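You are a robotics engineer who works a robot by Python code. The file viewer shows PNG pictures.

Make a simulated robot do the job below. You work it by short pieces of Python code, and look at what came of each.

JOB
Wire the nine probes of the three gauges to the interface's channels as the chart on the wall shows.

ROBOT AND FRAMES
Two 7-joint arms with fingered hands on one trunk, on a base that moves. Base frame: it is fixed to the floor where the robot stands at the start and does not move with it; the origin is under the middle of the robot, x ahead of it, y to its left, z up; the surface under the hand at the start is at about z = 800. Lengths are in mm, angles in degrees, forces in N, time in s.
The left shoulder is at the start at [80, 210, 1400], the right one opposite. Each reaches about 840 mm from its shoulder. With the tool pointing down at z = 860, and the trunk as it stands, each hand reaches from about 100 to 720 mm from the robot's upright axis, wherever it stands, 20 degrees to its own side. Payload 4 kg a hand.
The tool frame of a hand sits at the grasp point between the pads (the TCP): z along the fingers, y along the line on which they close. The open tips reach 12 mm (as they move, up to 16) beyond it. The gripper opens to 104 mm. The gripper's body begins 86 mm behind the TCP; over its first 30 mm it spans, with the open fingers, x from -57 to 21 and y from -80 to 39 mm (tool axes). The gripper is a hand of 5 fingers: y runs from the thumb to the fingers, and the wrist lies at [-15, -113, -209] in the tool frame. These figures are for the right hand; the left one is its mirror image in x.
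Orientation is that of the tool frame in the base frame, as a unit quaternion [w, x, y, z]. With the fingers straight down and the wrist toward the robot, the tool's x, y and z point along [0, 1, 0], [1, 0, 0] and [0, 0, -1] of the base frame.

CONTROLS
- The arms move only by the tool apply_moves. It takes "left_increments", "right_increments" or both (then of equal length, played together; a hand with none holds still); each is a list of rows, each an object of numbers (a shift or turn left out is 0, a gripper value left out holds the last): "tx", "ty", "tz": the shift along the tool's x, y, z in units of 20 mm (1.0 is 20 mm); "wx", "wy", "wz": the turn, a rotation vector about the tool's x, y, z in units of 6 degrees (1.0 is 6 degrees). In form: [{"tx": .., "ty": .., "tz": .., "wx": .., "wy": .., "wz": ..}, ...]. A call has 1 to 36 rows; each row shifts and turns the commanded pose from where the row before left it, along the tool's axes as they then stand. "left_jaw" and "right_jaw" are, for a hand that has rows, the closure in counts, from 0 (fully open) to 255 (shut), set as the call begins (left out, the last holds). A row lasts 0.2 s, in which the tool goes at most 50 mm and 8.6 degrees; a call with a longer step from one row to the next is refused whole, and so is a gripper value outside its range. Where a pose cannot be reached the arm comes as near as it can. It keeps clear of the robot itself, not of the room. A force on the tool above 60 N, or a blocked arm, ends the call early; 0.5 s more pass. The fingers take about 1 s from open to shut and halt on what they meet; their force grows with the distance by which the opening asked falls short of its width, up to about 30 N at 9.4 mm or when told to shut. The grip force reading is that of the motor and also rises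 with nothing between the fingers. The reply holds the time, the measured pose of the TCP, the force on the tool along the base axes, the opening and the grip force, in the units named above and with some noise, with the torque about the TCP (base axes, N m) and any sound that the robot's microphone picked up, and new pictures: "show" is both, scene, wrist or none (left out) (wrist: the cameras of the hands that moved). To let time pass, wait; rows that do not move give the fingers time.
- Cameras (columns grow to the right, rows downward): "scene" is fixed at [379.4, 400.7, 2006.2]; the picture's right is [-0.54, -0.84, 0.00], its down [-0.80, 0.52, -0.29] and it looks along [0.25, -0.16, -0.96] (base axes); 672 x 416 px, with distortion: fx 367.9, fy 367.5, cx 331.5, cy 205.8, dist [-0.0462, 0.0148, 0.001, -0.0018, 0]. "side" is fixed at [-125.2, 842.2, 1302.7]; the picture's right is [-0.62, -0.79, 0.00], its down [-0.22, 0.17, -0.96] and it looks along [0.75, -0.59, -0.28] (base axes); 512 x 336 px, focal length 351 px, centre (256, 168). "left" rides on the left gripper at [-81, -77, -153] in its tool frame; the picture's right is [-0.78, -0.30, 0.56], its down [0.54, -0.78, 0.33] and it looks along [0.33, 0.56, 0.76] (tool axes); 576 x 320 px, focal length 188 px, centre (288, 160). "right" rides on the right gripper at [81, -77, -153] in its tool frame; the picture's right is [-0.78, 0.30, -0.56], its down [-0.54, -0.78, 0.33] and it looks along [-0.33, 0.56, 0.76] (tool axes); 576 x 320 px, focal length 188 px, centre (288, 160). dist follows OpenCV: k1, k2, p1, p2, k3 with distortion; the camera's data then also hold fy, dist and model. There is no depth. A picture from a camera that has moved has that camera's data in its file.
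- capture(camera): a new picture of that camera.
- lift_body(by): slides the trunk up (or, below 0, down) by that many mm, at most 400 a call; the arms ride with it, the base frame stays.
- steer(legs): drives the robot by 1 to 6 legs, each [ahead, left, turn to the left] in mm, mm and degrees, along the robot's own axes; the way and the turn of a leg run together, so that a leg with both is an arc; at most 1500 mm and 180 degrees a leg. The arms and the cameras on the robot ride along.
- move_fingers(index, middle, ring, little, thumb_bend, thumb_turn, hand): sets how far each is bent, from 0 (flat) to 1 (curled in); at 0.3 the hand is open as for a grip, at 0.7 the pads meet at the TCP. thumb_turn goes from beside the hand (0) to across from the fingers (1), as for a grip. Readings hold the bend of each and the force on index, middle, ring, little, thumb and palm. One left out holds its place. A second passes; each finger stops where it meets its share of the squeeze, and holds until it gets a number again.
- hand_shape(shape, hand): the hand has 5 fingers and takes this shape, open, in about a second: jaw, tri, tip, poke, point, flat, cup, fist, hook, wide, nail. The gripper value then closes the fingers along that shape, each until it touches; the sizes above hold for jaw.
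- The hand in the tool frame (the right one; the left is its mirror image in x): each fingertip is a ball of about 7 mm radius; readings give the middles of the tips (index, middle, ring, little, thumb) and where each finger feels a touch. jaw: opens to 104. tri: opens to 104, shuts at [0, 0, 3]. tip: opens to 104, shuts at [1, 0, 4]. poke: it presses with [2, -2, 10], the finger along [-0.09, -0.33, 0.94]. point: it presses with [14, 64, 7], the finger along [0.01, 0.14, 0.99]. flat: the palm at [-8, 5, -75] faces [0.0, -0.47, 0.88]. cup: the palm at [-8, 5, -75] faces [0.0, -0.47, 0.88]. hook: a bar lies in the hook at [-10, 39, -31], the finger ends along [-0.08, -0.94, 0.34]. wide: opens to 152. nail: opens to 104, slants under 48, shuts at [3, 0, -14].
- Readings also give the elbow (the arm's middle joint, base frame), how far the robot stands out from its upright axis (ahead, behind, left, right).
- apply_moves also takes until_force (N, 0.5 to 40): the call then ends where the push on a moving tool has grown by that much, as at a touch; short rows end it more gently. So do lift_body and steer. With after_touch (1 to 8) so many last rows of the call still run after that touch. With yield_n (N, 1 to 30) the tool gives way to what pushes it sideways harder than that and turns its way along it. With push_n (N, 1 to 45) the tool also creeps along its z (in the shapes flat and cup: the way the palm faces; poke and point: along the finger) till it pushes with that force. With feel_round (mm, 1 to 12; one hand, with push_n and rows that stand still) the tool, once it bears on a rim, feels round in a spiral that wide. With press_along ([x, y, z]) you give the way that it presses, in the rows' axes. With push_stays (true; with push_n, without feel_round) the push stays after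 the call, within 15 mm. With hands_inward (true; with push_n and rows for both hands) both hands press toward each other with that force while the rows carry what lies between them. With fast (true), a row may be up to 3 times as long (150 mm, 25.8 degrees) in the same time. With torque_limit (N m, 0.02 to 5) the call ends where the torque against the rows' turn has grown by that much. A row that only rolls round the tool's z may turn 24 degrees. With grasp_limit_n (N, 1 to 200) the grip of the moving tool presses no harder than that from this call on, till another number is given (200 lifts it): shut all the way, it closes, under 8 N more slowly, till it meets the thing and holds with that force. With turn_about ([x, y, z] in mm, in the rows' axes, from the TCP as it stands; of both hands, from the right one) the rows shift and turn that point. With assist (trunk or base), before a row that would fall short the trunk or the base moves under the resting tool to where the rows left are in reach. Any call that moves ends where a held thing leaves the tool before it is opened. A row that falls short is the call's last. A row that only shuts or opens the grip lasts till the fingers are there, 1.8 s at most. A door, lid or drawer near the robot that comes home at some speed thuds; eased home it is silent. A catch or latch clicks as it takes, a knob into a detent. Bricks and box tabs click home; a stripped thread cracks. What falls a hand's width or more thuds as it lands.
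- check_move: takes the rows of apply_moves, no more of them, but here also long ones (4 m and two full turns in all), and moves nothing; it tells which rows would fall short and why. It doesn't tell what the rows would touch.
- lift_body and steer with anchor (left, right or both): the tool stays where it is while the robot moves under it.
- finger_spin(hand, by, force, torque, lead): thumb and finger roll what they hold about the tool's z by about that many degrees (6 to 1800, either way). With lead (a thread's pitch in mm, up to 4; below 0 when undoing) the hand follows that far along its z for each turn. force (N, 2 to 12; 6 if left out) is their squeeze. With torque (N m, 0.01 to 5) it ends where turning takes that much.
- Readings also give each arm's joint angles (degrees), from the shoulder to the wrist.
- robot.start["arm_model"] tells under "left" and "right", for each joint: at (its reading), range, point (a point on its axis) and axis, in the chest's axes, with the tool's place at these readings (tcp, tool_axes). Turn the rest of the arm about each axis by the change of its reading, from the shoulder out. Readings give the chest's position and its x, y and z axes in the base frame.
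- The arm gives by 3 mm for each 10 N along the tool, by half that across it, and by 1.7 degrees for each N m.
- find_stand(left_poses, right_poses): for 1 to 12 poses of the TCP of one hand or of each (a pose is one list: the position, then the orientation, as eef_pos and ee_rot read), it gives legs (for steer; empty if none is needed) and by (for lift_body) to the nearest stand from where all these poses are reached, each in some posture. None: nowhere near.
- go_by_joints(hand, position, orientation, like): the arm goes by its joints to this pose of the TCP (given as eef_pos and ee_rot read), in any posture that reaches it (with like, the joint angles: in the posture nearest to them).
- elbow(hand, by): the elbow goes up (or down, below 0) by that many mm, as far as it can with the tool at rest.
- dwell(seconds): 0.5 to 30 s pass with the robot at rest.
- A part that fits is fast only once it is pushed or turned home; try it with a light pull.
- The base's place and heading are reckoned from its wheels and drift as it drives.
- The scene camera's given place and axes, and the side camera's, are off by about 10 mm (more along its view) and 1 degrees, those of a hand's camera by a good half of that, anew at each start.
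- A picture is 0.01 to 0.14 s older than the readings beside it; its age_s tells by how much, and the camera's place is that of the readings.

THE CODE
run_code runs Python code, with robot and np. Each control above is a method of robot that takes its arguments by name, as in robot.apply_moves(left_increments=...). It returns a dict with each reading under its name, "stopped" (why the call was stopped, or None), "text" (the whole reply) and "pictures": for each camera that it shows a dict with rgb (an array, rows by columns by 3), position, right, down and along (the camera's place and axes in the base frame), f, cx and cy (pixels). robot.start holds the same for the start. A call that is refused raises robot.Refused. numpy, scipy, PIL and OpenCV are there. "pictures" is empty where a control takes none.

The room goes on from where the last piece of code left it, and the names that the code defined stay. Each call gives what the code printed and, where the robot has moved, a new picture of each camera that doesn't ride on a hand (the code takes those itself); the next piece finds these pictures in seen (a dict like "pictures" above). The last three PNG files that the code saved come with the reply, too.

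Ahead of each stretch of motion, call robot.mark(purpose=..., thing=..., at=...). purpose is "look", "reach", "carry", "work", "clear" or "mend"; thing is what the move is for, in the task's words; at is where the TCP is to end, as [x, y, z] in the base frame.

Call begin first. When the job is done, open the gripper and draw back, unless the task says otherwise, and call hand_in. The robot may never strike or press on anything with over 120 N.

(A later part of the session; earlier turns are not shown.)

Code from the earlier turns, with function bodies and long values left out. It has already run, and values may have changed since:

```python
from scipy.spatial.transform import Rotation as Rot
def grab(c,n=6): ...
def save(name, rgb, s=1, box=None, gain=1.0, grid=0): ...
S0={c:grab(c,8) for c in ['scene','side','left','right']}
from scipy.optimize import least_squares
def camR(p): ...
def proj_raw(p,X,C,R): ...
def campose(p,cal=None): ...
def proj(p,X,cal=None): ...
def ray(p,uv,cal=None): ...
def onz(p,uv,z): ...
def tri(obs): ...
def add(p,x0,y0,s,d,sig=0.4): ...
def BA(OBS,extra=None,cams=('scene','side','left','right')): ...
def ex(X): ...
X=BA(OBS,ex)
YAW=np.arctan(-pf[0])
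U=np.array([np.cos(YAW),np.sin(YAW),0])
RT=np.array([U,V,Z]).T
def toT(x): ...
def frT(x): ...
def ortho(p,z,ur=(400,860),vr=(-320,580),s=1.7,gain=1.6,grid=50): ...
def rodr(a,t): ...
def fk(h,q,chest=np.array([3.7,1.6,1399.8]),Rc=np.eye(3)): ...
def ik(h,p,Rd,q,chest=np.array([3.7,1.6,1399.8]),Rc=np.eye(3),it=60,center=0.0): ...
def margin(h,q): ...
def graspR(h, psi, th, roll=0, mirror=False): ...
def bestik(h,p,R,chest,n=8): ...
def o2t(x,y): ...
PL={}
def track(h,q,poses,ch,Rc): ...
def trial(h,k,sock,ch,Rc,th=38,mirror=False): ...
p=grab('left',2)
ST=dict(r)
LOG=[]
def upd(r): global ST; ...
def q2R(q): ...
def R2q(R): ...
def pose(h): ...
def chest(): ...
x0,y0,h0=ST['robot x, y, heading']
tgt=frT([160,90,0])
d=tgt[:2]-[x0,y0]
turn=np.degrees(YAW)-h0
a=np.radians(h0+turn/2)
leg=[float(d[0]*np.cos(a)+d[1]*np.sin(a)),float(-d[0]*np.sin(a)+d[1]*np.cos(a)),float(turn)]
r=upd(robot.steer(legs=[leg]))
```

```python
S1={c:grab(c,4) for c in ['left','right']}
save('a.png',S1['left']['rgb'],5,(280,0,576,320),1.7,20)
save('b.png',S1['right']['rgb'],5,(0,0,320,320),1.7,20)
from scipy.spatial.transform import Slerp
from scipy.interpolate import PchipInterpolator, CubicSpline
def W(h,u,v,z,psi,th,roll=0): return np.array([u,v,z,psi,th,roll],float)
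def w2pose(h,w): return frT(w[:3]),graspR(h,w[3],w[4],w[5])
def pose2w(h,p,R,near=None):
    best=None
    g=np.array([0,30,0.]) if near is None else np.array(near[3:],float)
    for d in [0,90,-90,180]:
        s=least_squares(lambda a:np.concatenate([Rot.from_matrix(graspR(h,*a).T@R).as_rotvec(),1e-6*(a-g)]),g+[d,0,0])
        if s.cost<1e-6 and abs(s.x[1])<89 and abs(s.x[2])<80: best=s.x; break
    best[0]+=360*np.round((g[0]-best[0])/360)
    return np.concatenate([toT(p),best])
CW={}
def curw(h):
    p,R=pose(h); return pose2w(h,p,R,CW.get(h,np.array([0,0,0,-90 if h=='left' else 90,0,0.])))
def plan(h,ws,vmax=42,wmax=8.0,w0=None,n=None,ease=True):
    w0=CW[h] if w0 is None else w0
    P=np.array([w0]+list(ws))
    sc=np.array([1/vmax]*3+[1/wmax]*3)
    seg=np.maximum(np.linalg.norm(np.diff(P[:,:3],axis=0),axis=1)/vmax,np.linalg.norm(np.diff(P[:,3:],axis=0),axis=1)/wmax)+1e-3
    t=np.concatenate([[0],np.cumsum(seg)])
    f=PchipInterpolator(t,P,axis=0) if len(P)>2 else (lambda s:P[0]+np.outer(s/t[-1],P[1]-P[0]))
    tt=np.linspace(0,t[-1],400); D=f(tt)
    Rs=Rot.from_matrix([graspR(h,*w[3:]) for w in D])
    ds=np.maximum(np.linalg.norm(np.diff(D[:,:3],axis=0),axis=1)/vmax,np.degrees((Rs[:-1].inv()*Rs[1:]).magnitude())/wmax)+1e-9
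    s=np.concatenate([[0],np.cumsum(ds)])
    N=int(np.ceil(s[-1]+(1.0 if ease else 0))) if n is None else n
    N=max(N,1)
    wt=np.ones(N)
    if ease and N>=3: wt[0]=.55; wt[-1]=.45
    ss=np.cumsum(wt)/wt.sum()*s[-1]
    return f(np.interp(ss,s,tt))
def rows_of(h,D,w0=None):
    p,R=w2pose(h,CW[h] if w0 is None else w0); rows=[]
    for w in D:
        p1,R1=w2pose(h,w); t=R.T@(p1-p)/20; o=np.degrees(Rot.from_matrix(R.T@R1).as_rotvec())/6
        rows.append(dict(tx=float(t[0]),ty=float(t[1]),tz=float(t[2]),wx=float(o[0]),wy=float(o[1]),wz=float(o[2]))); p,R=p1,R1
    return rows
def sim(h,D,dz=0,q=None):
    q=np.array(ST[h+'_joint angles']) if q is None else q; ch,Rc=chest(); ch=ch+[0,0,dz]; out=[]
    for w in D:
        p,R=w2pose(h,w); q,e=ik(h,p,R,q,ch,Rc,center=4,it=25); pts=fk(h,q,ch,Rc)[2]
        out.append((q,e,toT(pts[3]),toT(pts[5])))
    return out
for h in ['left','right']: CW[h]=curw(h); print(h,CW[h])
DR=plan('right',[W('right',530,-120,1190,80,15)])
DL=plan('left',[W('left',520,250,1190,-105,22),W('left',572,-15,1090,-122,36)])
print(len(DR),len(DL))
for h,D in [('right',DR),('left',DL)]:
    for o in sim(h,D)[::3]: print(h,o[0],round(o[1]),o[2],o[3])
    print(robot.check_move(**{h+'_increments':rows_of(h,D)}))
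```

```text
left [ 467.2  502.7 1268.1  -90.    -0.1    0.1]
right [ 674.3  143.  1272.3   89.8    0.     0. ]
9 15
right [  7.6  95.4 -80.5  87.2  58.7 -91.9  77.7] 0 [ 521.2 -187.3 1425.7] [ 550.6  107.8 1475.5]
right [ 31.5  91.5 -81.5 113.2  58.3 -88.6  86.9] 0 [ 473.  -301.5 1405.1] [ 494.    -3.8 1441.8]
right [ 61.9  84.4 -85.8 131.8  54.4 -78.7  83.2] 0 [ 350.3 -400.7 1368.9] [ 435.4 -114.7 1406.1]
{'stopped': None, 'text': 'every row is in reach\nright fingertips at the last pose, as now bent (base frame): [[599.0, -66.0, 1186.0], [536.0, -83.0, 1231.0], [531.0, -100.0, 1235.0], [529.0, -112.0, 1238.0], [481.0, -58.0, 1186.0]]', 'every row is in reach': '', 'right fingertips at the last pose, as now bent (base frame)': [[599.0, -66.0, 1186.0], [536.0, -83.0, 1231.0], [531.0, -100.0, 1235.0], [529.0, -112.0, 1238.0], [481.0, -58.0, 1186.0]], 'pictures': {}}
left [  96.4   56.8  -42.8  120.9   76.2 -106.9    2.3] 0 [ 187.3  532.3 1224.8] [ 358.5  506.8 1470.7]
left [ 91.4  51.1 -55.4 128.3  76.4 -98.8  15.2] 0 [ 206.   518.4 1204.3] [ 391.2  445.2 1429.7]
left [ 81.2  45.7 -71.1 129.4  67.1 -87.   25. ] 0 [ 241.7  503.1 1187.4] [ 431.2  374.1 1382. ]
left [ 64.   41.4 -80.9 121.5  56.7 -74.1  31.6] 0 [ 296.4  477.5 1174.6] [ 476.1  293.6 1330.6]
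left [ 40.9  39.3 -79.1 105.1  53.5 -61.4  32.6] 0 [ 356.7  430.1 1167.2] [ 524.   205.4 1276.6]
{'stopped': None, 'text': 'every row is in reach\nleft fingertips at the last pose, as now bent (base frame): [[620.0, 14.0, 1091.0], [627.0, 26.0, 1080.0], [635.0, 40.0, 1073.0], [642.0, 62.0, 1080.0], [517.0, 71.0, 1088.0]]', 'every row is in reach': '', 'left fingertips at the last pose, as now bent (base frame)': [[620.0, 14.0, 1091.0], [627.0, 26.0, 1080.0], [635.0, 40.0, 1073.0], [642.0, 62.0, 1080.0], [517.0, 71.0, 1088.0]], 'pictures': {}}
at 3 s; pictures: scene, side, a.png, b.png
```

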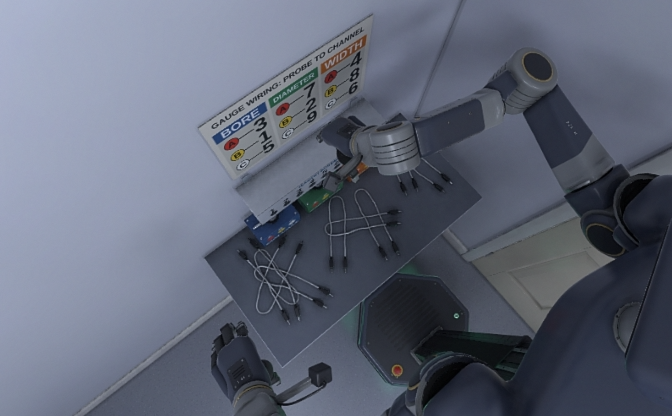

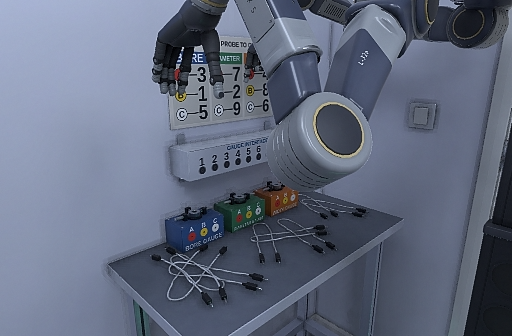

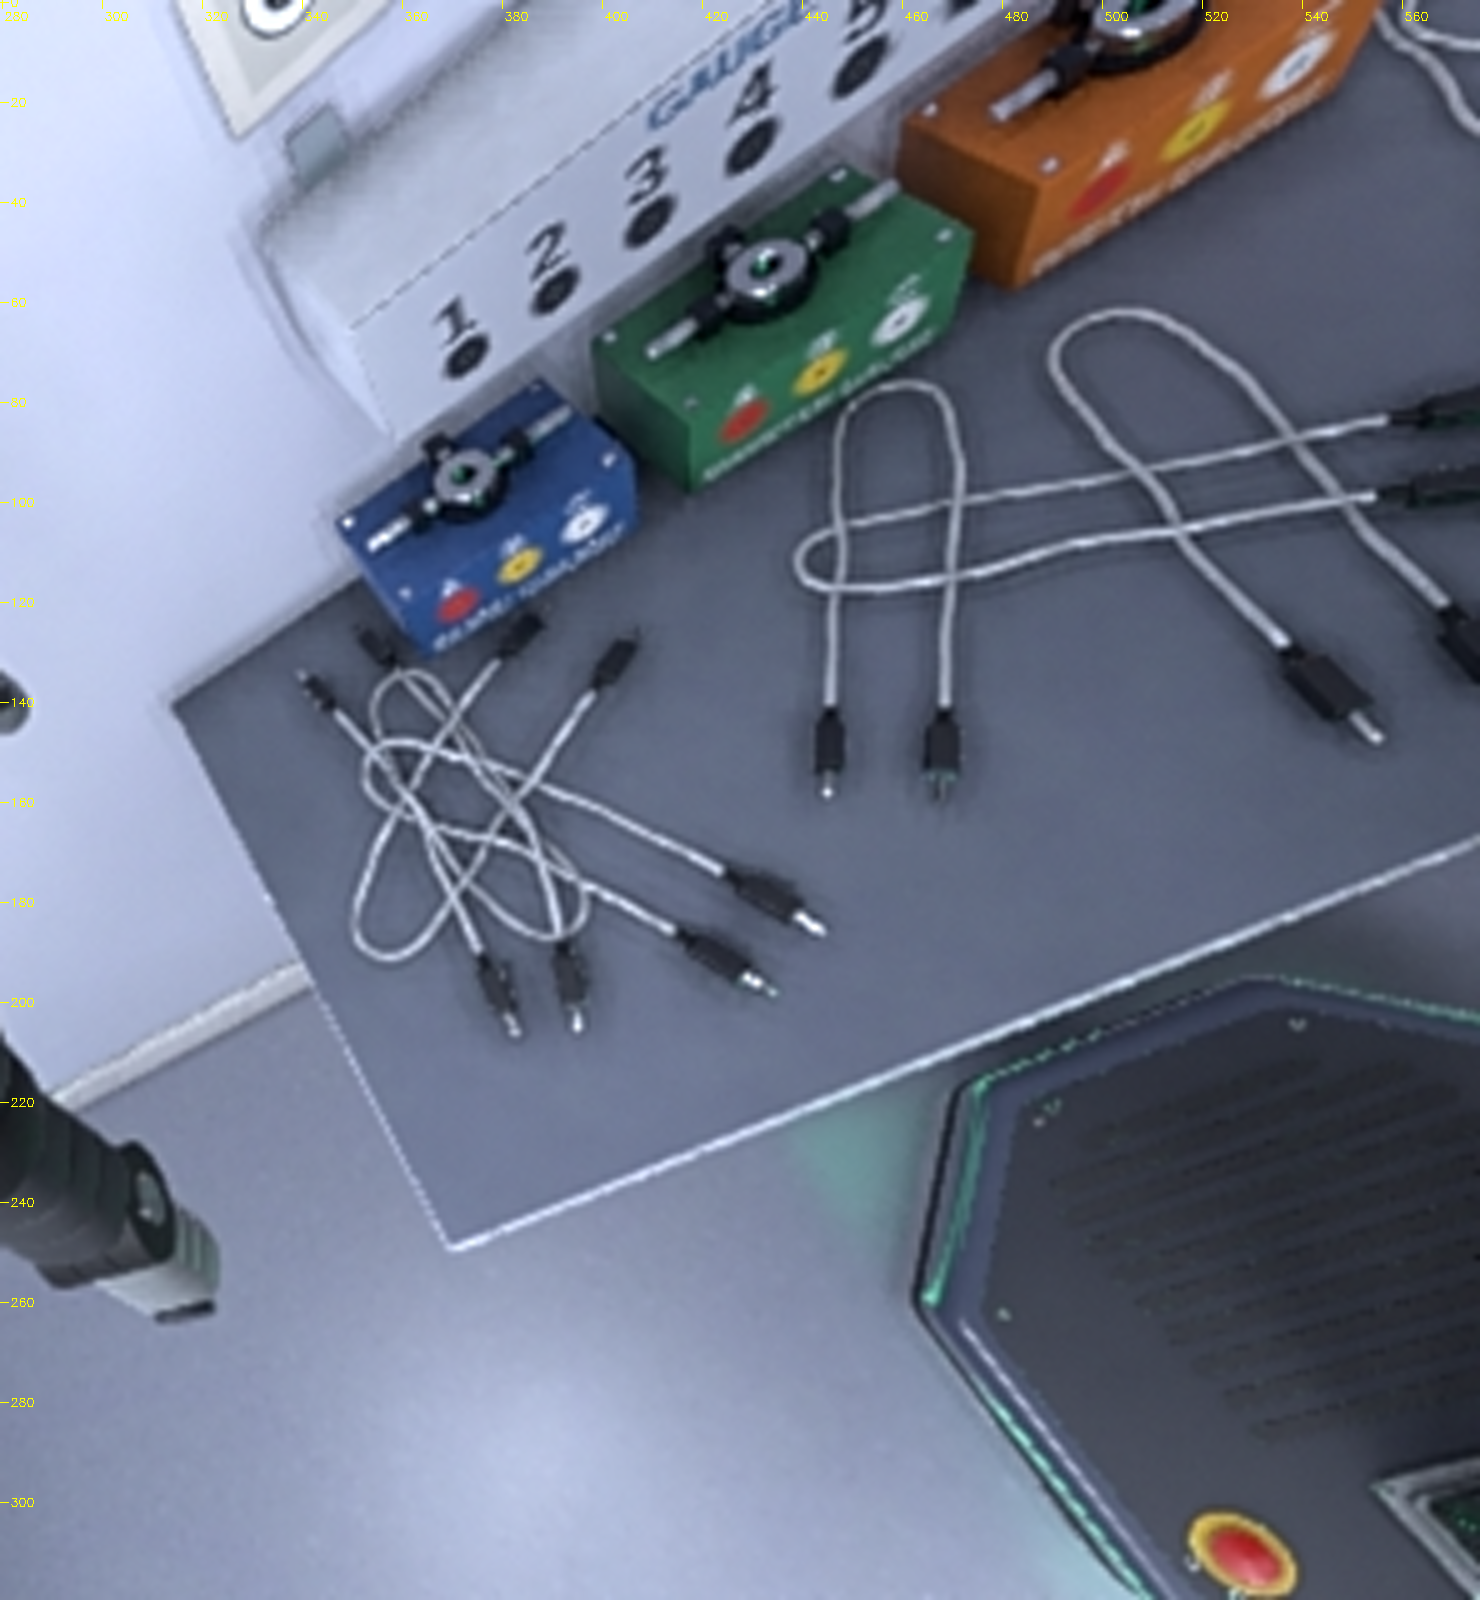

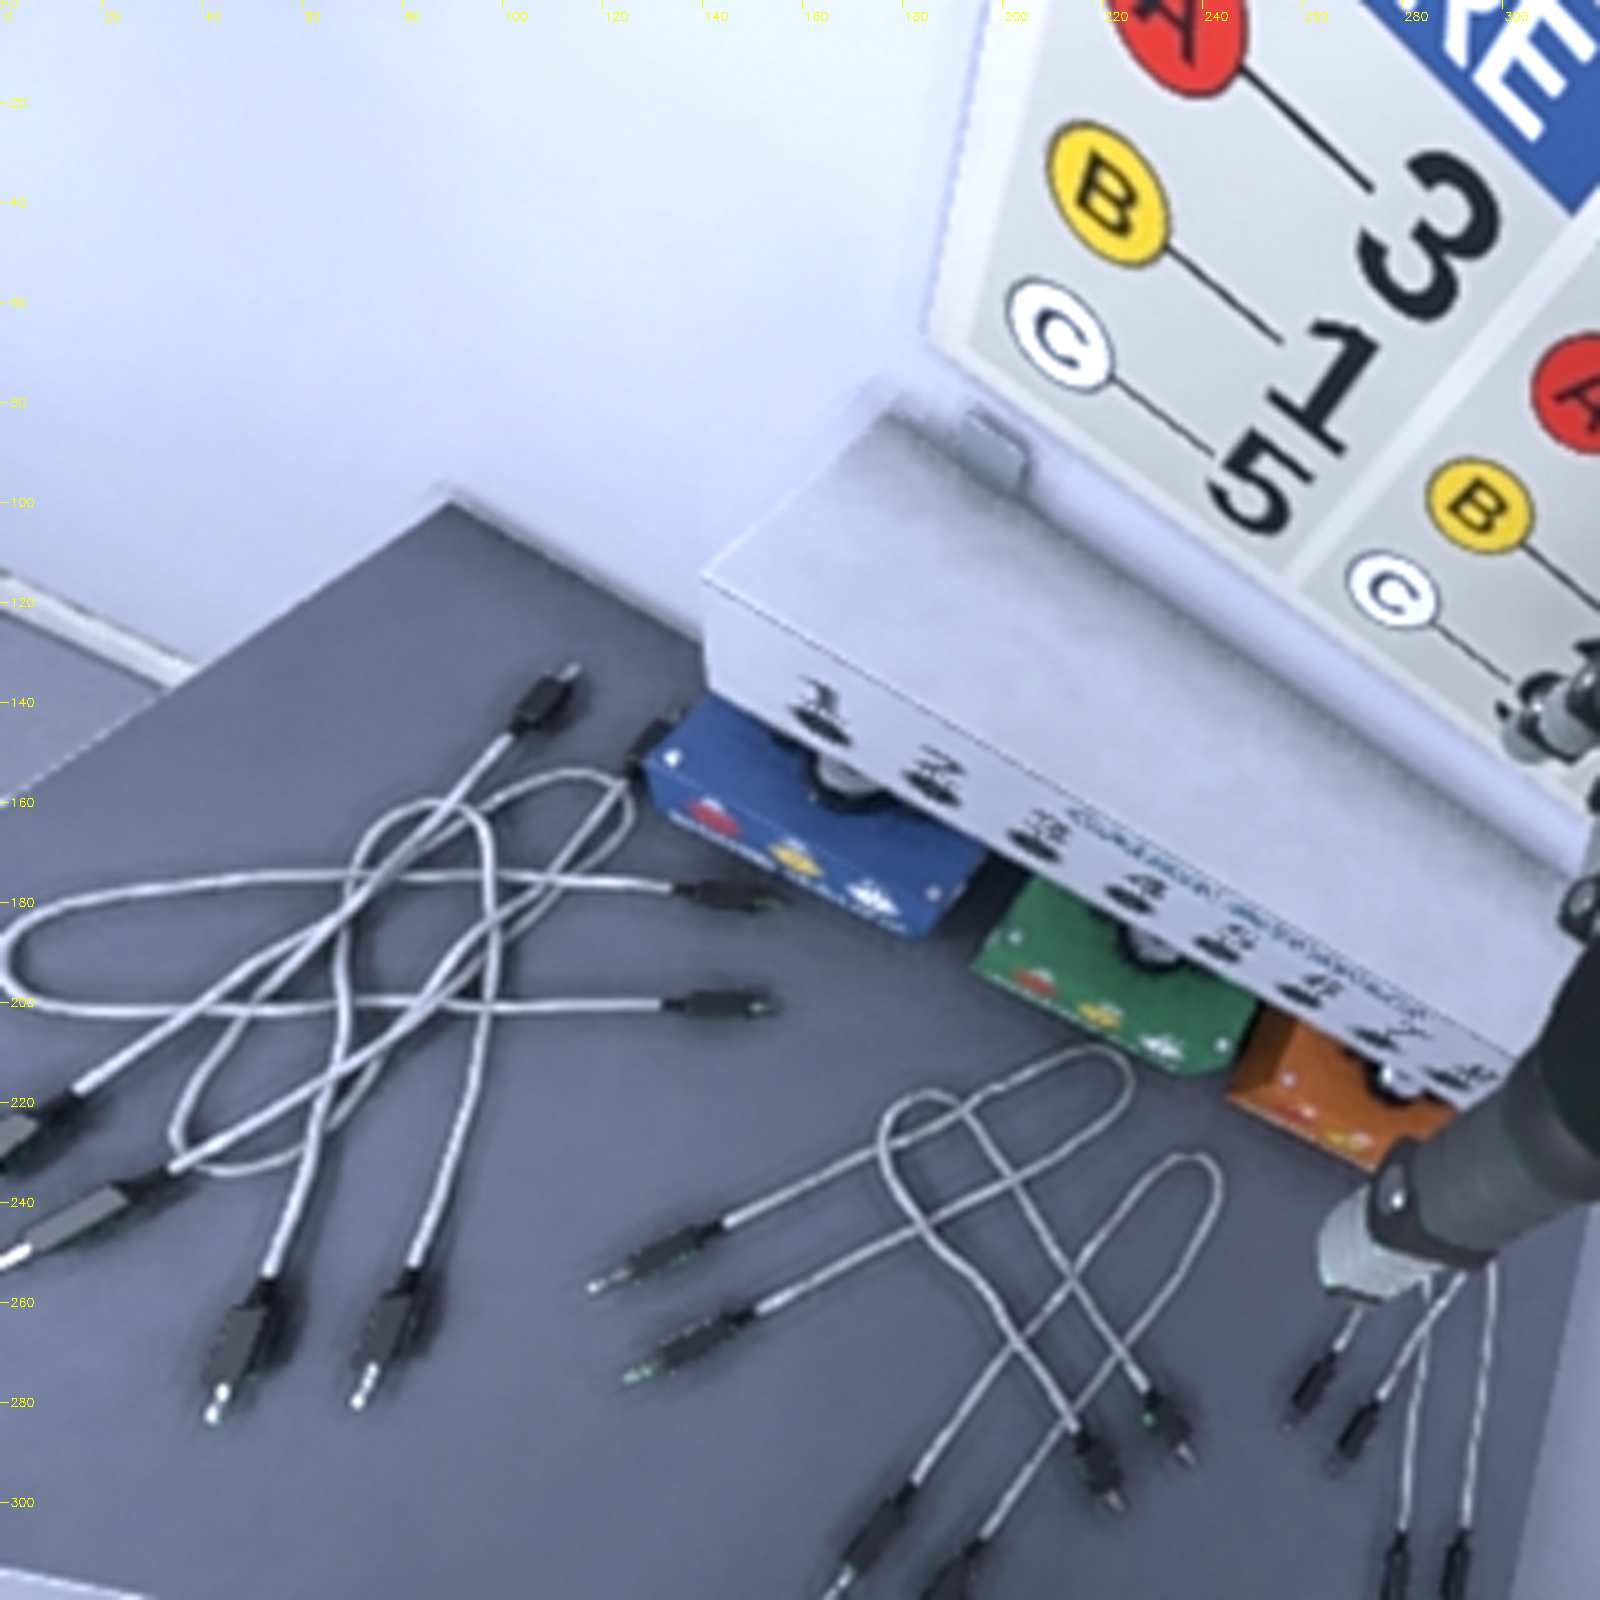

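```python
print('switch',toT(tri([(S0['scene'],(553,120)),(S0['side'],(421,115))])))
def onplane(p,uv,n,d):
    C,r=ray(p,uv); return C+r*(d-C@n)/(r@n)
print('corner',[toT(onplane(S0['side'],uv,U,850)) for uv in [(325,115),(322,190)]],[toT(onplane(S0['scene'],uv,U,850)) for uv in [(413,120),(463,2)]])
print('chart',toT(tri([(S0['scene'],(233,179.5)),(S0['side'],(170.5,129.5)),(S1['right'],(186,68)),(S1['left'],(327.5,27.5))])))
print('ibox',toT(tri([(S0['side'],(188.5,151.5)),(S1['right'],(140.5,115)),(S1['left'],(350.5,65))])),toT(tri([(S0['side'],(189,181)),(S0['right'],(97,50)),(S1['left'],(358.5,88))])))
print('gauge top',toT(tri([(S0['side'],(182,229)),(S1['right'],(128.5,152.5)),(S0['right'],(92.5,82))])))
ch,Rc=chest()
w=W('right',530,-120,1190,80,15); p,R=w2pose('right',w)
q0=np.array(ST['right_joint angles'])
for seed in [[10,20,-20,120,20,-60,60],[30,30,-50,120,40,-70,60],[0,0,-10,120,0,-60,60],[20,50,-60,120,50,-70,70]]:
    q,e=ik('right',p,R,seed,ch,Rc); print(q,e,toT(fk('right',q,ch,Rc)[2][3]))
    print('   ',[ (np.round(toT(fk('right',q0+(q-q0)*s,ch,Rc)[0])).astype(int).tolist(),int(toT(fk('right',q0+(q-q0)*s,ch,Rc)[2][3])[1])) for s in np.linspace(0,1,6)])
```

```text
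switch [ 450.2 -423.1 1140.4]
corner [array([ 850. , -420.7, 1104.3]), array([ 850. , -426.9,  758.1])] [array([ 850. , -428.2,  606.4]), array([ 850. , -446.7, 1213.9])]
chart [ 847.1  336.5 1134. ]
ibox [ 748.9  343.5 1088. ] [ 749.7  347.  1005.4]
gauge top [748.7 381.4 872.8]
[  42.2   20.5  -32.   136.8   23.3 -113.    24.1] 0.2123651263678977 [ 287.  -195.  1113.1]
    [([671, 140, 1272], -169), ([640, 106, 1233], -206), ([617, 64, 1218], -233), ([599, 11, 1212], -243), ([574, -54, 1205], -230), ([530, -120, 1190], -195)]
[  62.8   29.   -55.6  136.8   32.  -107.5   35.4] 0.003978326487632507 [ 275.3 -255.3 1132. ]
    [([671, 140, 1272], -169), ([650, 73, 1217], -227), ([621, 17, 1188], -273), ([592, -31, 1178], -295), ([563, -76, 1181], -290), ([530, -120, 1190], -255)]
[  42.5   20.6  -32.3  136.8   23.4 -113.    24.2] 0.1061889192778857 [ 287.1 -195.8 1113.3]
    [([671, 140, 1272], -169), ([640, 105, 1233], -206), ([617, 64, 1218], -234), ([599, 11, 1212], -243), ([574, -54, 1205], -231), ([530, -120, 1190], -195)]
[ 75.2  44.2 -72.3 136.8  41.7 -97.4  49.2] 0.08138711349720085 [ 261.8 -330.3 1180.3]
    [([671, 140, 1272], -169), ([659, 56, 1217], -240), ([630, -10, 1183], -299), ([594, -58, 1169], -337), ([560, -93, 1172], -347), ([530, -120, 1190], -330)]
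at 3 s; pictures: none, as the robot has not moved
```

```python
CAMT={'right':(np.array([81,-77,-153.]),np.array([[-0.78,0.30,-0.56],[-0.54,-0.78,0.33],[-0.33,0.56,0.76]]).T),'left':(np.array([-81,-77,-153.]),np.array([[-0.78,-0.30,0.56],[0.54,-0.78,0.33],[0.33,0.56,0.76]]).T)}
def vcam(h,p,R):
    c,M=CAMT[h]; M=R@M
    return dict(name=h,position=p+R@c,right=M[:,0],down=M[:,1],along=M[:,2],f=187.7,cx=288,cy=160)
for w in [W('r',600,-150,1190,90,15,-25),W('r',600,-150,1190,90,15,25),W('r',620,-140,1160,90,20,-20),W('r',620,-140,1160,90,20,20),W('r',620,-150,1160,100,15,-15)]:
    p,R=w2pose('right',w)
    q,e=ik('right',p,R,[20,20,-20,115,20,-70,50],ch,Rc); pts=fk('right',q,ch,Rc)[2]
    c=vcam('right',p-[0,0,200],R)
    print(w,q,round(e),'elb',toT(pts[3]),'wr',toT(pts[5]),'cam',toT(c['position']),proj(c,np.array([X['BA'],X['DB'],X['WA'],frT([540,0,800])])).tolist())
    print('   ',[ (np.round(toT(fk('right',q0+(q-q0)*s,ch,Rc)[0])).astype(int).tolist(),int(toT(fk('right',q0+(q-q0)*s,ch,Rc)[2][3])[1])) for s in np.linspace(0,1,6)])
```

```text
[ 600. -150. 1190.   90.   15.  -25.] [ 41.1   4.7 -15.6 129.2  35.7 -78.3 -11.7] 0 elb [ 228.7 -134.8 1099.6] wr [ 413.3 -218.6 1321.6] cam [ 458.9 -111.4 1110.4] [[4.604809417090905, 75.32522097547324], [131.32919459230158, 133.03537934415473], [201.81480875775242, 164.6661083689699], [90.11624153211605, 281.7258757246958]]
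    [([671, 140, 1272], -169), ([638, 135, 1235], -204), ([628, 110, 1231], -224), ([636, 52, 1234], -221), ([636, -41, 1223], -191), ([600, -150, 1190], -134)]
[ 600. -150. 1190.   90.   15.   25.] [  48.6   56.   -48.4   97.6   58.8 -111.9   33.3] 0 elb [ 376.1 -318.6 1221.2] wr [ 580.8 -218.7 1417.6] cam [ 601.5 -111.4 1175.5] [[25.260231733245348, -32.308319513551425], [162.62392372480855, 40.067258194605145], [237.95154070659294, 79.03764054862256], [182.29327887692637, 180.66965143871542]]
    [([671, 140, 1272], -169), ([670, 78, 1246], -214), ([662, 18, 1226], -254), ([648, -41, 1212], -287), ([627, -97, 1200], -309), ([600, -150, 1190], -318)]
[ 620. -140. 1160.   90.   20.  -20.] [ 39.6   7.3 -16.6 121.   37.2 -77.6  -9.4] 0 elb [ 239.5 -144.  1100.1] wr [ 447.8 -225.7 1301. ] cam [ 489.  -116.2 1094.8] [[25.580693275863496, 79.98504253165554], [144.52555985218177, 129.8886216071408], [215.78091123692366, 159.29101441062738], [107.5974734395727, 284.3999165866629]]
    [([671, 140, 1272], -169), ([645, 135, 1234], -202), ([639, 109, 1224], -223), ([649, 53, 1220], -222), ([652, -35, 1201], -195), ([620, -140, 1160], -144)]
[ 620. -140. 1160.   90.   20.   20.] [  34.9   40.6  -26.1   97.6   39.5 -112.9   20.4] 0 elb [ 372.  -238.6 1160.8] wr [ 578.8 -225.7 1378.7] cam [ 606.3 -116.2 1147.5] [[31.89678217971027, 8.279829184857817], [160.42475224037318, 64.78898739706945], [236.96474999638727, 97.73540359051657], [179.58897270524022, 208.3525972486903]]
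    [([671, 140, 1272], -169), ([668, 102, 1253], -199), ([667, 54, 1237], -224), ([664, -6, 1219], -241), ([651, -72, 1194], -246), ([620, -140, 1160], -238)]
[ 620. -150. 1160.  100.   15.  -15.] [ 41.6  16.6 -18.2 116.1  41.2 -88.  -13.5] 0 elb [ 274.6 -177.  1107.3] wr [ 473.4 -245.7 1322.1] cam [ 497.  -132.4 1103.1] [[69.16455362830885, 43.40291728447039], [164.3760202676482, 104.22778436285222], [225.20800604102786, 142.54861962527045], [108.4532909672644, 239.7395618335732]]
    [([671, 140, 1272], -169), ([650, 121, 1239], -205), ([646, 86, 1226], -230), ([651, 27, 1217], -235), ([649, -55, 1197], -218), ([620, -150, 1160], -176)]
at 3 s; pictures: none, as the robot has not moved
```

```python
def brief(h):
    w=curw(h)
    print(h,'w',w,'cmd',CW[h],'F',toT(np.array(ST[h+'_force'])),'wid',ST[h+'_width'],'gf',ST[h+'_grasp_force'],'q',ST[h+'_joint angles'],'elb',toT(np.array(ST[h+'_elbow'])),'chest z',ST['chest position'][2],'t',ST['time'])
def extra(r):
    skip=('time','left_','right_','trunk travel','robot x','stands out','chest')
    for l in r['text'].split('\n'):
        if not l.startswith(skip): print('   >',l)
    if r['stopped']: print('   STOPPED',r['stopped'])
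def L(x): return [float(round(a,1)) for a in x]
def mark(purpose,thing,w): robot.mark(purpose=purpose,thing=thing,at=L(frT(w[:3])))
def gojoints(h,w,like):
    p,R=w2pose(h,w); r=upd(robot.go_by_joints(hand=h,position=L(p),orientation=R2q(R),like=L(like))); CW[h]=np.array(w,float); extra(r); brief(h); return r
def run(h,D,jaw=None,still=0,check=True,**kw):
    rows=rows_of(h,D)+[{} for _ in range(still)]
    for i in range(0,len(rows),36):
        part=rows[i:i+36]
        part=[x if x else dict(tx=0.) for x in part]
        if check:
            c=robot.check_move(**{h+'_increments':part})
            if not c['text'].startswith('every row is in reach'):
                print(c['text']); raise Exception('not in reach')
        a={h+'_increments':part,**kw}
        if jaw is not None and i==0: a[h+'_jaw']=int(jaw)
        r=upd(robot.apply_moves(**a)); extra(r)
        if r['stopped']: CW[h]=curw(h); brief(h); return r
        CW[h]=np.array(D[min(i+36,len(D))-1],float) if len(D) else CW[h]
    if 'push_n' in kw: CW[h]=curw(h)
    brief(h); return r
def go(h,ws,jaw=None,still=0,vmax=42,wmax=7.9,**kw):
    return run(h,plan(h,ws,vmax,wmax),jaw,still,**kw)
def lift(by):
    r=upd(robot.lift_body(by=by)); extra(r)
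    for h in CW: CW[h]=CW[h]+[0,0,by,0,0,0]; brief(h)
wp=W('r',620,-150,1170,92,20,-20)
mark('clear','right hand aside from the leads',wp)
gojoints('right',wp,[40,10,-18,120,38,-79,-9])
wl=W('l',545,20,1080,-124,36)
mark('reach','plug of the lead for DIAMETER B',wl-[0,0,200,0,0,0])
upd(robot.hand_shape(shape='tip',hand='left'))
go('left',[W('l',510,260,1190,-105,22),wl],jaw=180)
lift(-200)
print(ST['left_fingertips'])
H1={c:grab(c,4) for c in ['left','right']}
save('a.png',H1['left']['rgb'],2.7,None,1.7,20)
save('b.png',H1['right']['rgb'],2.7,None,1.7,20)
```

```text
> the right forearm leant on something, up to 40 N
   > stops so far: 1
   > stopped (right hand): the arm was blocked (forearm on something outside); the commanded pose is now the measured one
   STOPPED stopped (right hand): the arm was blocked (forearm on something outside); the commanded pose is now the measured one
right w [ 699.   -76.6 1168.5   94.4    6.9   -5.8] cmd [ 620. -150. 1170.   92.   20.  -20.] F [ 0.6  0.  -0.2] wid 104.0 gf 0.0 q [53.1, 84.4, -94.3, 104.1, 51.9, -55.2, 59.8] elb [ 393.8 -374.8 1378.2] chest z 1401.5 t 4.9
   > left joints allow a turn about the tool's z of: [170.0, -160.0]
   > the right forearm leant on something, up to 8 N
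   > stops so far: 1
left w [ 547.3   20.6 1079.7 -123.9   36.4    0.1] cmd [ 545.   20. 1080. -124.   36.    0.] F [-0.4 -0.7 -0.2] wid 31.3 gf 0.0 q [37.0, 27.7, -72.6, 100.7, 52.4, -63.8, 19.2] elb [ 325.1  390.9 1132.7] chest z 1401.4 t 9.7
   > the right forearm leant on something, up to 61 N
   > hardest press of base, trunk or arm so far: 58 N
   > stops so far: 2
   > stopped: the arm was blocked (right forearm on something outside, right, 1.19 m up); the commanded pose is now the measured one
   > the right hand was carried 13.0 mm aside
   STOPPED the arm was blocked (right forearm on something outside, right, 1.19 m up); the commanded pose is now the measured one
left w [ 546.9   27.5  931.1 -123.8   36.6    0.2] cmd [ 545.   20.  880. -124.   36.    0.] F [-1.1  1.4  0. ] wid 31.3 gf 0.1 q [36.9, 28.0, -74.2, 99.4, 52.2, -62.0, 19.2] elb [327.1 391.9 992.2] chest z 1260.3 t 12.1
right w [ 710.1  -66.8 1066.6   95.2    6.3  -18.3] cmd [ 620. -150.  970.   92.   20.  -20.] F [ 3.6 -2.9 28.6] wid 104.1 gf 0.1 q [57.4, 81.7, -92.8, 109.4, 37.8, -51.2, 64.6] elb [ 376.5 -383.8 1221.6] chest z 1260.3 t 12.1
[[-0.3, 21.2, 3.9], [8.7, -4.5, -47.0], [26.1, -7.4, -55.2], [35.4, -7.5, -62.4], [0.0, -23.2, 3.2]]
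at 12 s; hardest press of base, trunk or arm so far: 58 N; pictures: scene, side, a.png, b.png
```

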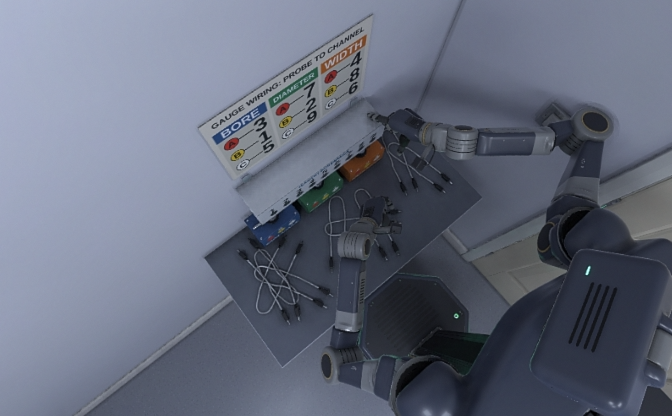

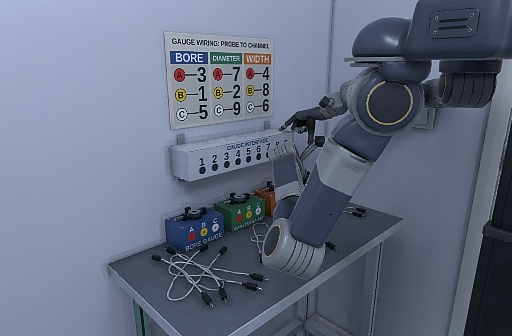

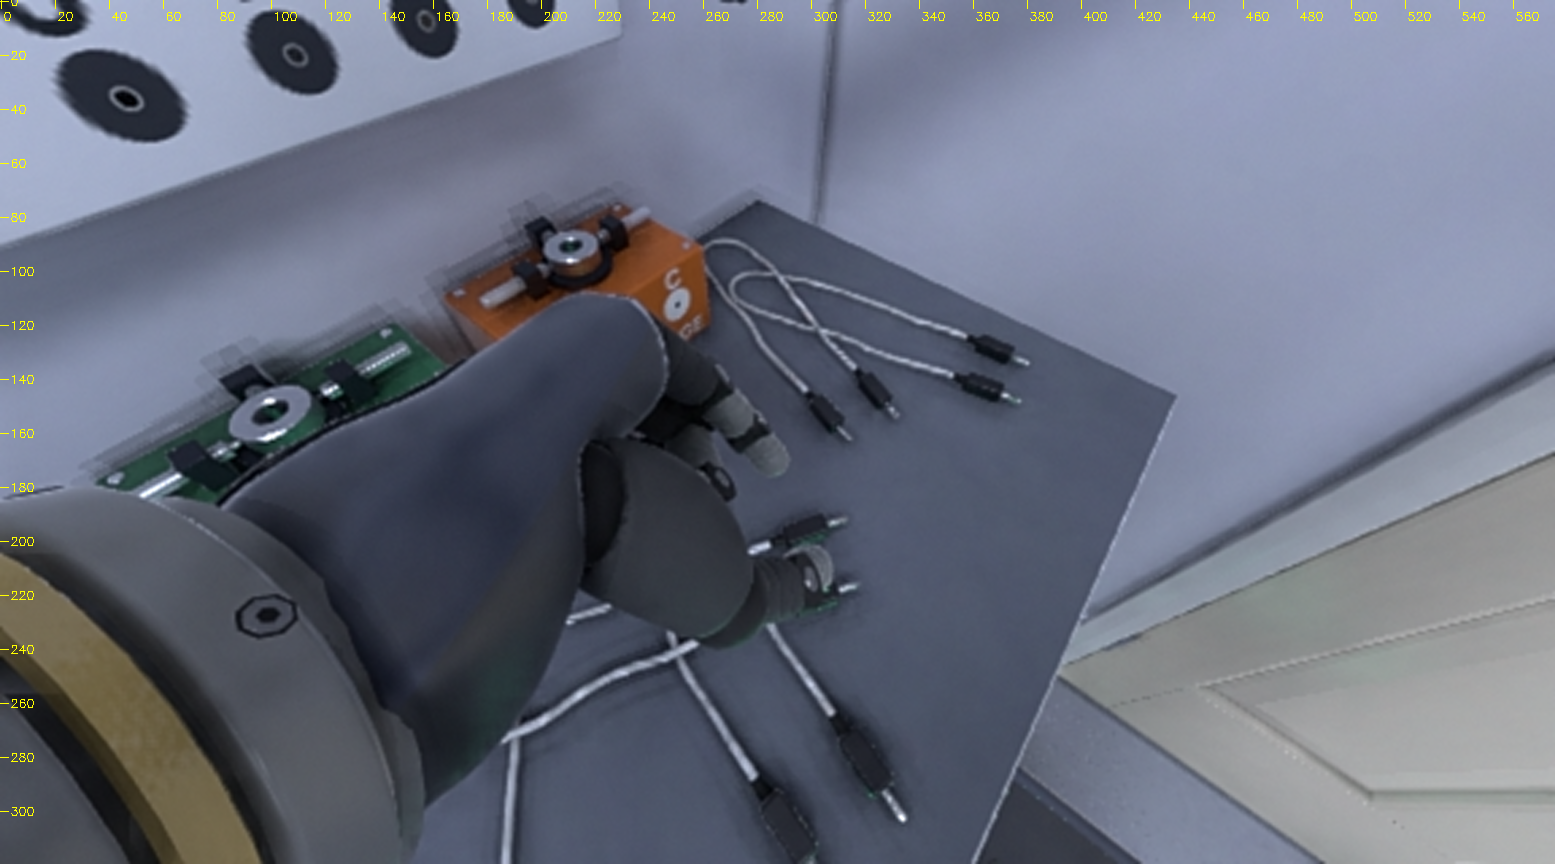

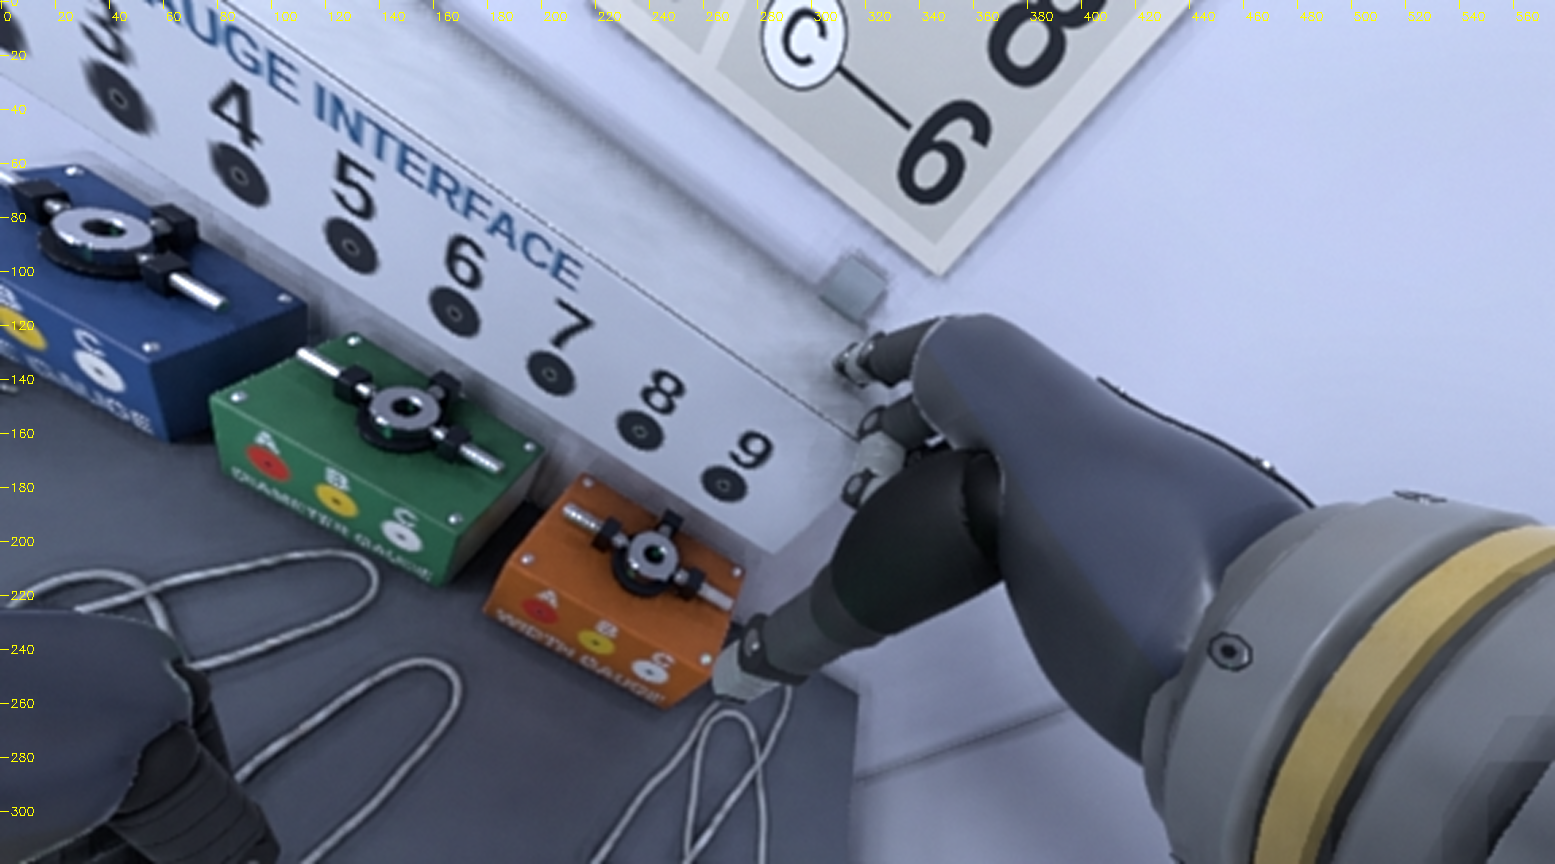

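```python
class Halt(Exception): pass
_run=run
def go(h,ws,jaw=None,still=0,vmax=42,wmax=7.9,**kw):
    r=_run(h,plan(h,ws,vmax,wmax),jaw,still,**kw)
    if (r['stopped'] and 'until_force' not in kw) or 'leant' in r['text'] and 'allow_lean' not in globals(): raise Halt(r['stopped'])
    return r
def lift(by):
    z0=ST['chest position'][2]; r=upd(robot.lift_body(by=by)); extra(r)
    for h in CW: CW[h]=curw(h) if r['stopped'] else CW[h]+[0,0,by,0,0,0]; brief(h)
    if r['stopped']: raise Halt(r['stopped'])
for h in CW: CW[h]=curw(h)
w1=W('r',700,-50,1095,94,7,-14); w2=W('r',680,15,1130,92,8,-10)
for o in sim('right',plan('right',[w1,w2],20)): print(o[0],round(o[1]),o[2],o[3])
mark('mend','right arm off the wall and the interface',w2)
r=_run('right',plan('right',[w1,w2],20))
```

```text
[ 55.5  82.5 -90.  108.5  41.7 -54.2  62.7] 0 [ 377.9 -366.7 1227. ] [ 542.6 -115.5 1239.9]
[ 53.3  84.1 -86.3 108.5  46.7 -59.1  61.9] 0 [ 388.2 -361.3 1234.3] [ 543.5 -105.3 1261.7]
[ 50.6  85.1 -83.2 108.6  49.5 -63.8  62.5] 0 [ 400.1 -353.6 1238.3] [ 542.4  -91.8 1278.5]
[ 47.5  86.  -80.7 108.4  51.3 -68.1  63.8] 0 [ 413.1 -344.1 1242.1] [ 540.9  -76.6 1292.5]
[ 44.2  86.8 -78.9 108.1  52.2 -71.8  65.7] 0 [ 426.6 -332.9 1245.8] [ 538.9  -60.  1303.2]
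[ 40.8  87.6 -77.8 107.8  52.3 -74.8  68.1] 0 [ 439.7 -320.6 1249. ] [ 535.9  -42.3 1310.3]
[ 39.2  87.6 -77.3 107.7  51.9 -76.1  69.2] 0 [ 445.6 -314.4 1249. ] [ 534.2  -34.1 1312.2]
   > right joints allow a turn about the tool's z of: [120.0, -20.0]
   > the right forearm leant on something, up to 78 N
   > hardest press of base, trunk or arm so far: 77 N
   > stops so far: 3
   > stopped in row 2 (right hand): the arm was blocked (forearm on something outside); the commanded pose is now the measured one
   STOPPED stopped in row 2 (right hand): the arm was blocked (forearm on something outside); the commanded pose is now the measured one
right w [ 712.7  -54.4 1091.2   96.3    6.7  -22.9] cmd [ 712.7  -54.4 1091.2   96.3    6.7  -22.9] F [-0.2 -0.6 -0.1] wid 95.3 gf 0.0 q [57.3, 81.1, -90.1, 111.5, 34.5, -51.2, 65.4] elb [ 372.7 -381.9 1212.7] chest z 1261.8 t 13.8
at 14 s; hardest press of base, trunk or arm so far: 77 N; pictures: scene, side
```

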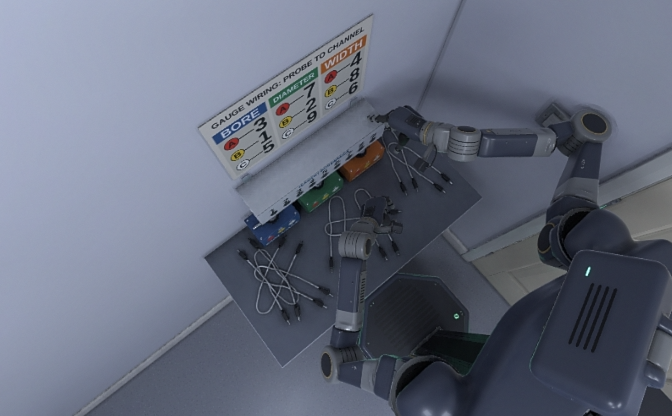

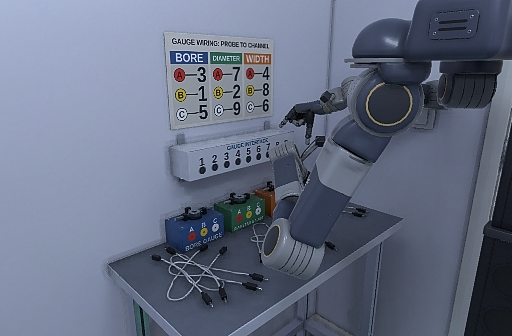

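```python
robot.mark(purpose='mend',thing='right arm off the wall',at=L(frT(curw('right')[:3]+[0,80,0])))
r=upd(robot.steer(legs=[[0,80,0]])); extra(r)
for h in CW: CW[h]=curw(h); brief(h)
print(ST['robot x, y, heading'],toT(np.array(ST['chest position'])),ST['stands out'])
p=grab('side',3); save('a.png',p['rgb'],8,(380,80,480,160),1.5)
save('b.png',seen['scene']['rgb'] if False else grab('scene',3)['rgb'],8,(510,80,630,170),1.5)
```

```text
> the right forearm leant on something, up to 57 N
   > hardest press of base, trunk or arm so far: 77 N
   > stops so far: 3
left w [ 548.   102.2  930.8 -123.6   36.2    0. ] cmd [ 548.   102.2  930.8 -123.6   36.2    0. ] F [ 0.3  0.8 -0.6] wid 31.3 gf 0.1 q [38.2, 27.6, -74.4, 100.0, 52.6, -62.5, 18.5] elb [323.4 471.7 992.3] chest z 1260.1 t 16.5
right w [ 715.9   19.7 1088.2   96.2    6.9  -22.7] cmd [ 715.9   19.7 1088.2   96.2    6.9  -22.7] F [ 0.7 -0.4 -0.8] wid 96.9 gf 0.1 q [55.7, 81.1, -89.6, 111.6, 34.0, -53.0, 65.9] elb [ 383.6 -299.3 1212.9] chest z 1260.1 t 16.5
[131.0, 182.7, 6.3] [ 152.   167.7 1260.1] [628.0, 270.0, 379.0, 534.0]
at 21 s; hardest press of base, trunk or arm so far: 77 N; pictures: scene, side, a.png, b.png
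```

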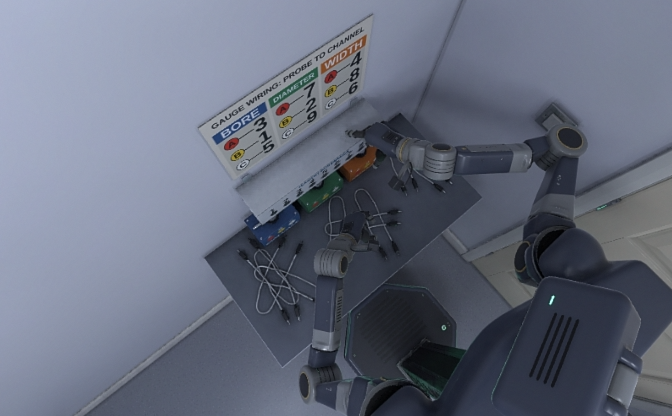

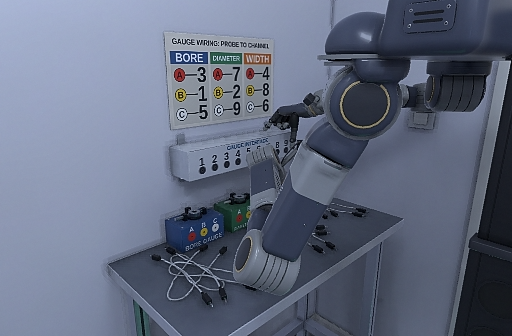

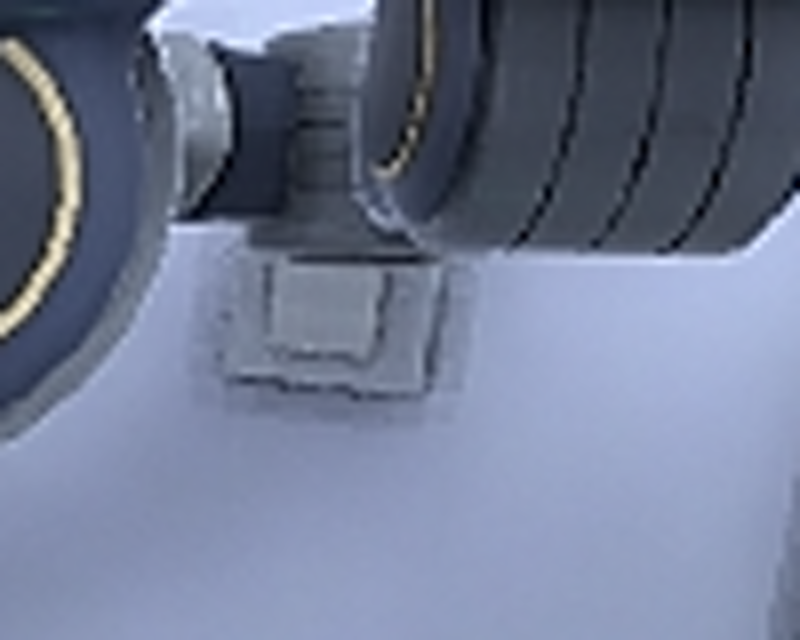

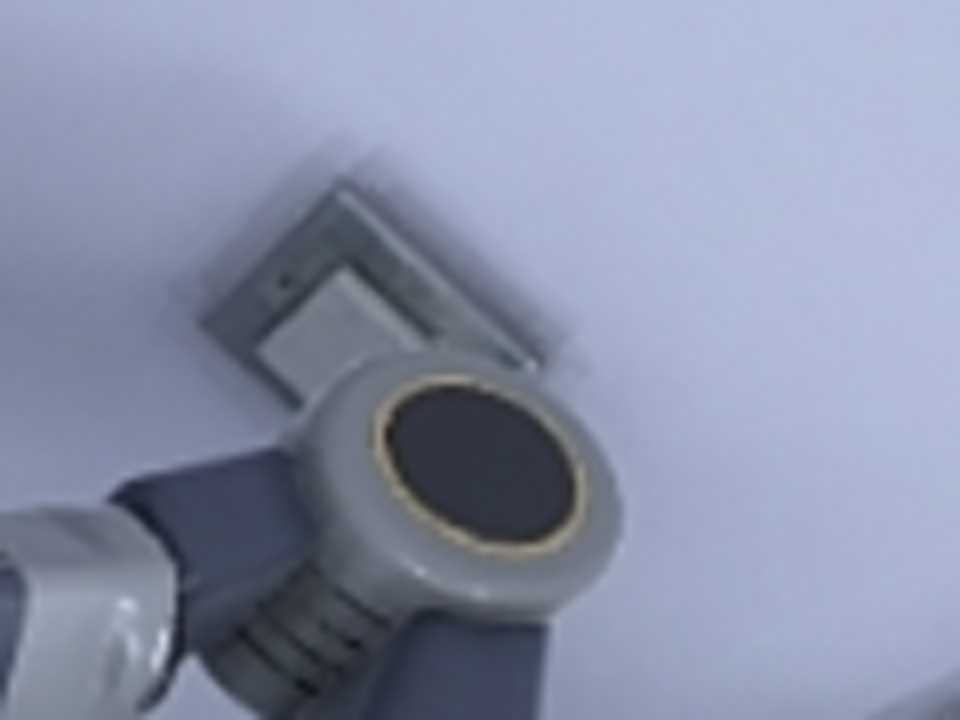

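```python
def selfmotion(h,q,p,R,steps=30,sign=-1,step=4):
    ch,Rc=chest(); out=[]; last=None
    for i in range(steps):
        t,Rr,pts,axs=fk(h,q,ch,Rc); J=np.vstack([np.cross(axs,t-pts).T,200*axs.T]); n=np.linalg.svd(J)[2][-1]
        if last is None:
            if (fk(h,q+n,ch,Rc)[2][3][2]-pts[3][2])*sign<0: n=-n
        elif n@last<0: n=-n
        last=n; q,e=ik(h,p,R,q+n*step,ch,Rc); out.append((q,toT(fk(h,q,ch,Rc)[2][3])))
    return out
o=selfmotion('right',np.array(ST['right_joint angles']),*pose('right'),steps=45)
for a in o[::4]: print(a)
if min(a[1][1] for a in o)>-312:
    robot.mark(purpose='mend',thing='right elbow down, away from the wall',at=L(pose('right')[0]))
    r=upd(robot.elbow(hand='right',by=-220)); extra(r); brief('right'); print(ST['stands out'])
```

```text
(array([ 54.9,  78.8, -88. , 110.5,  33.9, -54.1,  63.3]), array([ 382.5, -295.9, 1200.6]))
(array([ 54. ,  69.3, -81.2, 110.5,  32.6, -59.3,  53.8]), array([ 378.2, -281.5, 1151. ]))
(array([ 51.7,  60.2, -73.7, 110.5,  30.4, -64.2,  44.8]), array([ 374.1, -257.7, 1105.8]))
(array([ 47.9,  51.8, -65.4, 110.5,  27.5, -68.6,  36.2]), array([ 370.5, -227. , 1067.6]))
(array([ 42.5,  44.5, -56. , 110.5,  24.5, -72.2,  28.3]), array([ 367.7, -192.6, 1038.2]))
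(array([ 35.5,  38.8, -45.6, 110.5,  21.3, -75.1,  21.2]), array([ 365.5, -158.3, 1017.5]))
(array([ 27.4,  34.7, -34.7, 110.5,  18.4, -77.3,  15.1]), array([ 364., -126., 1004.]))
(array([ 18.5,  32. , -23.3, 110.5,  15.6, -78.9,   9.6]), array([362.9, -96.5, 995.8]))
(array([  9.1,  30.5, -11.8, 110.5,  13. , -80.1,   4.6]), array([362.2, -69. , 991.4]))
(array([ -0.4,  30. ,  -0.2, 110.5,  10.5, -81.1,  -0.2]), array([361.8, -42.7, 990.1]))
(array([-10. ,  30.4,  11.4, 110.5,   7.8, -81.9,  -5. ]), array([361.6, -16.3, 991.4]))
(array([-19.3,  31.9,  22.9, 110.5,   5. , -82.5, -10.1]), array([361.6,  11. , 995.6]))
   > hardest press of base, trunk or arm so far: 77 N
   > stops so far: 3
right w [ 715.5   19.9 1088.8   96.2    6.9  -22.6] cmd [ 715.9   19.7 1088.2   96.2    6.9  -22.7] F [0.2 1.  0.3] wid 96.9 gf 0.0 q [20.5, 31.9, -25.4, 111.6, 16.3, -79.1, 10.4] elb [ 363.6 -102.3  998.1] chest z 1261.3 t 23.7
[628.0, 270.0, 379.0, 324.0]
at 24 s; hardest press of base, trunk or arm so far: 77 N; pictures: scene, side
```

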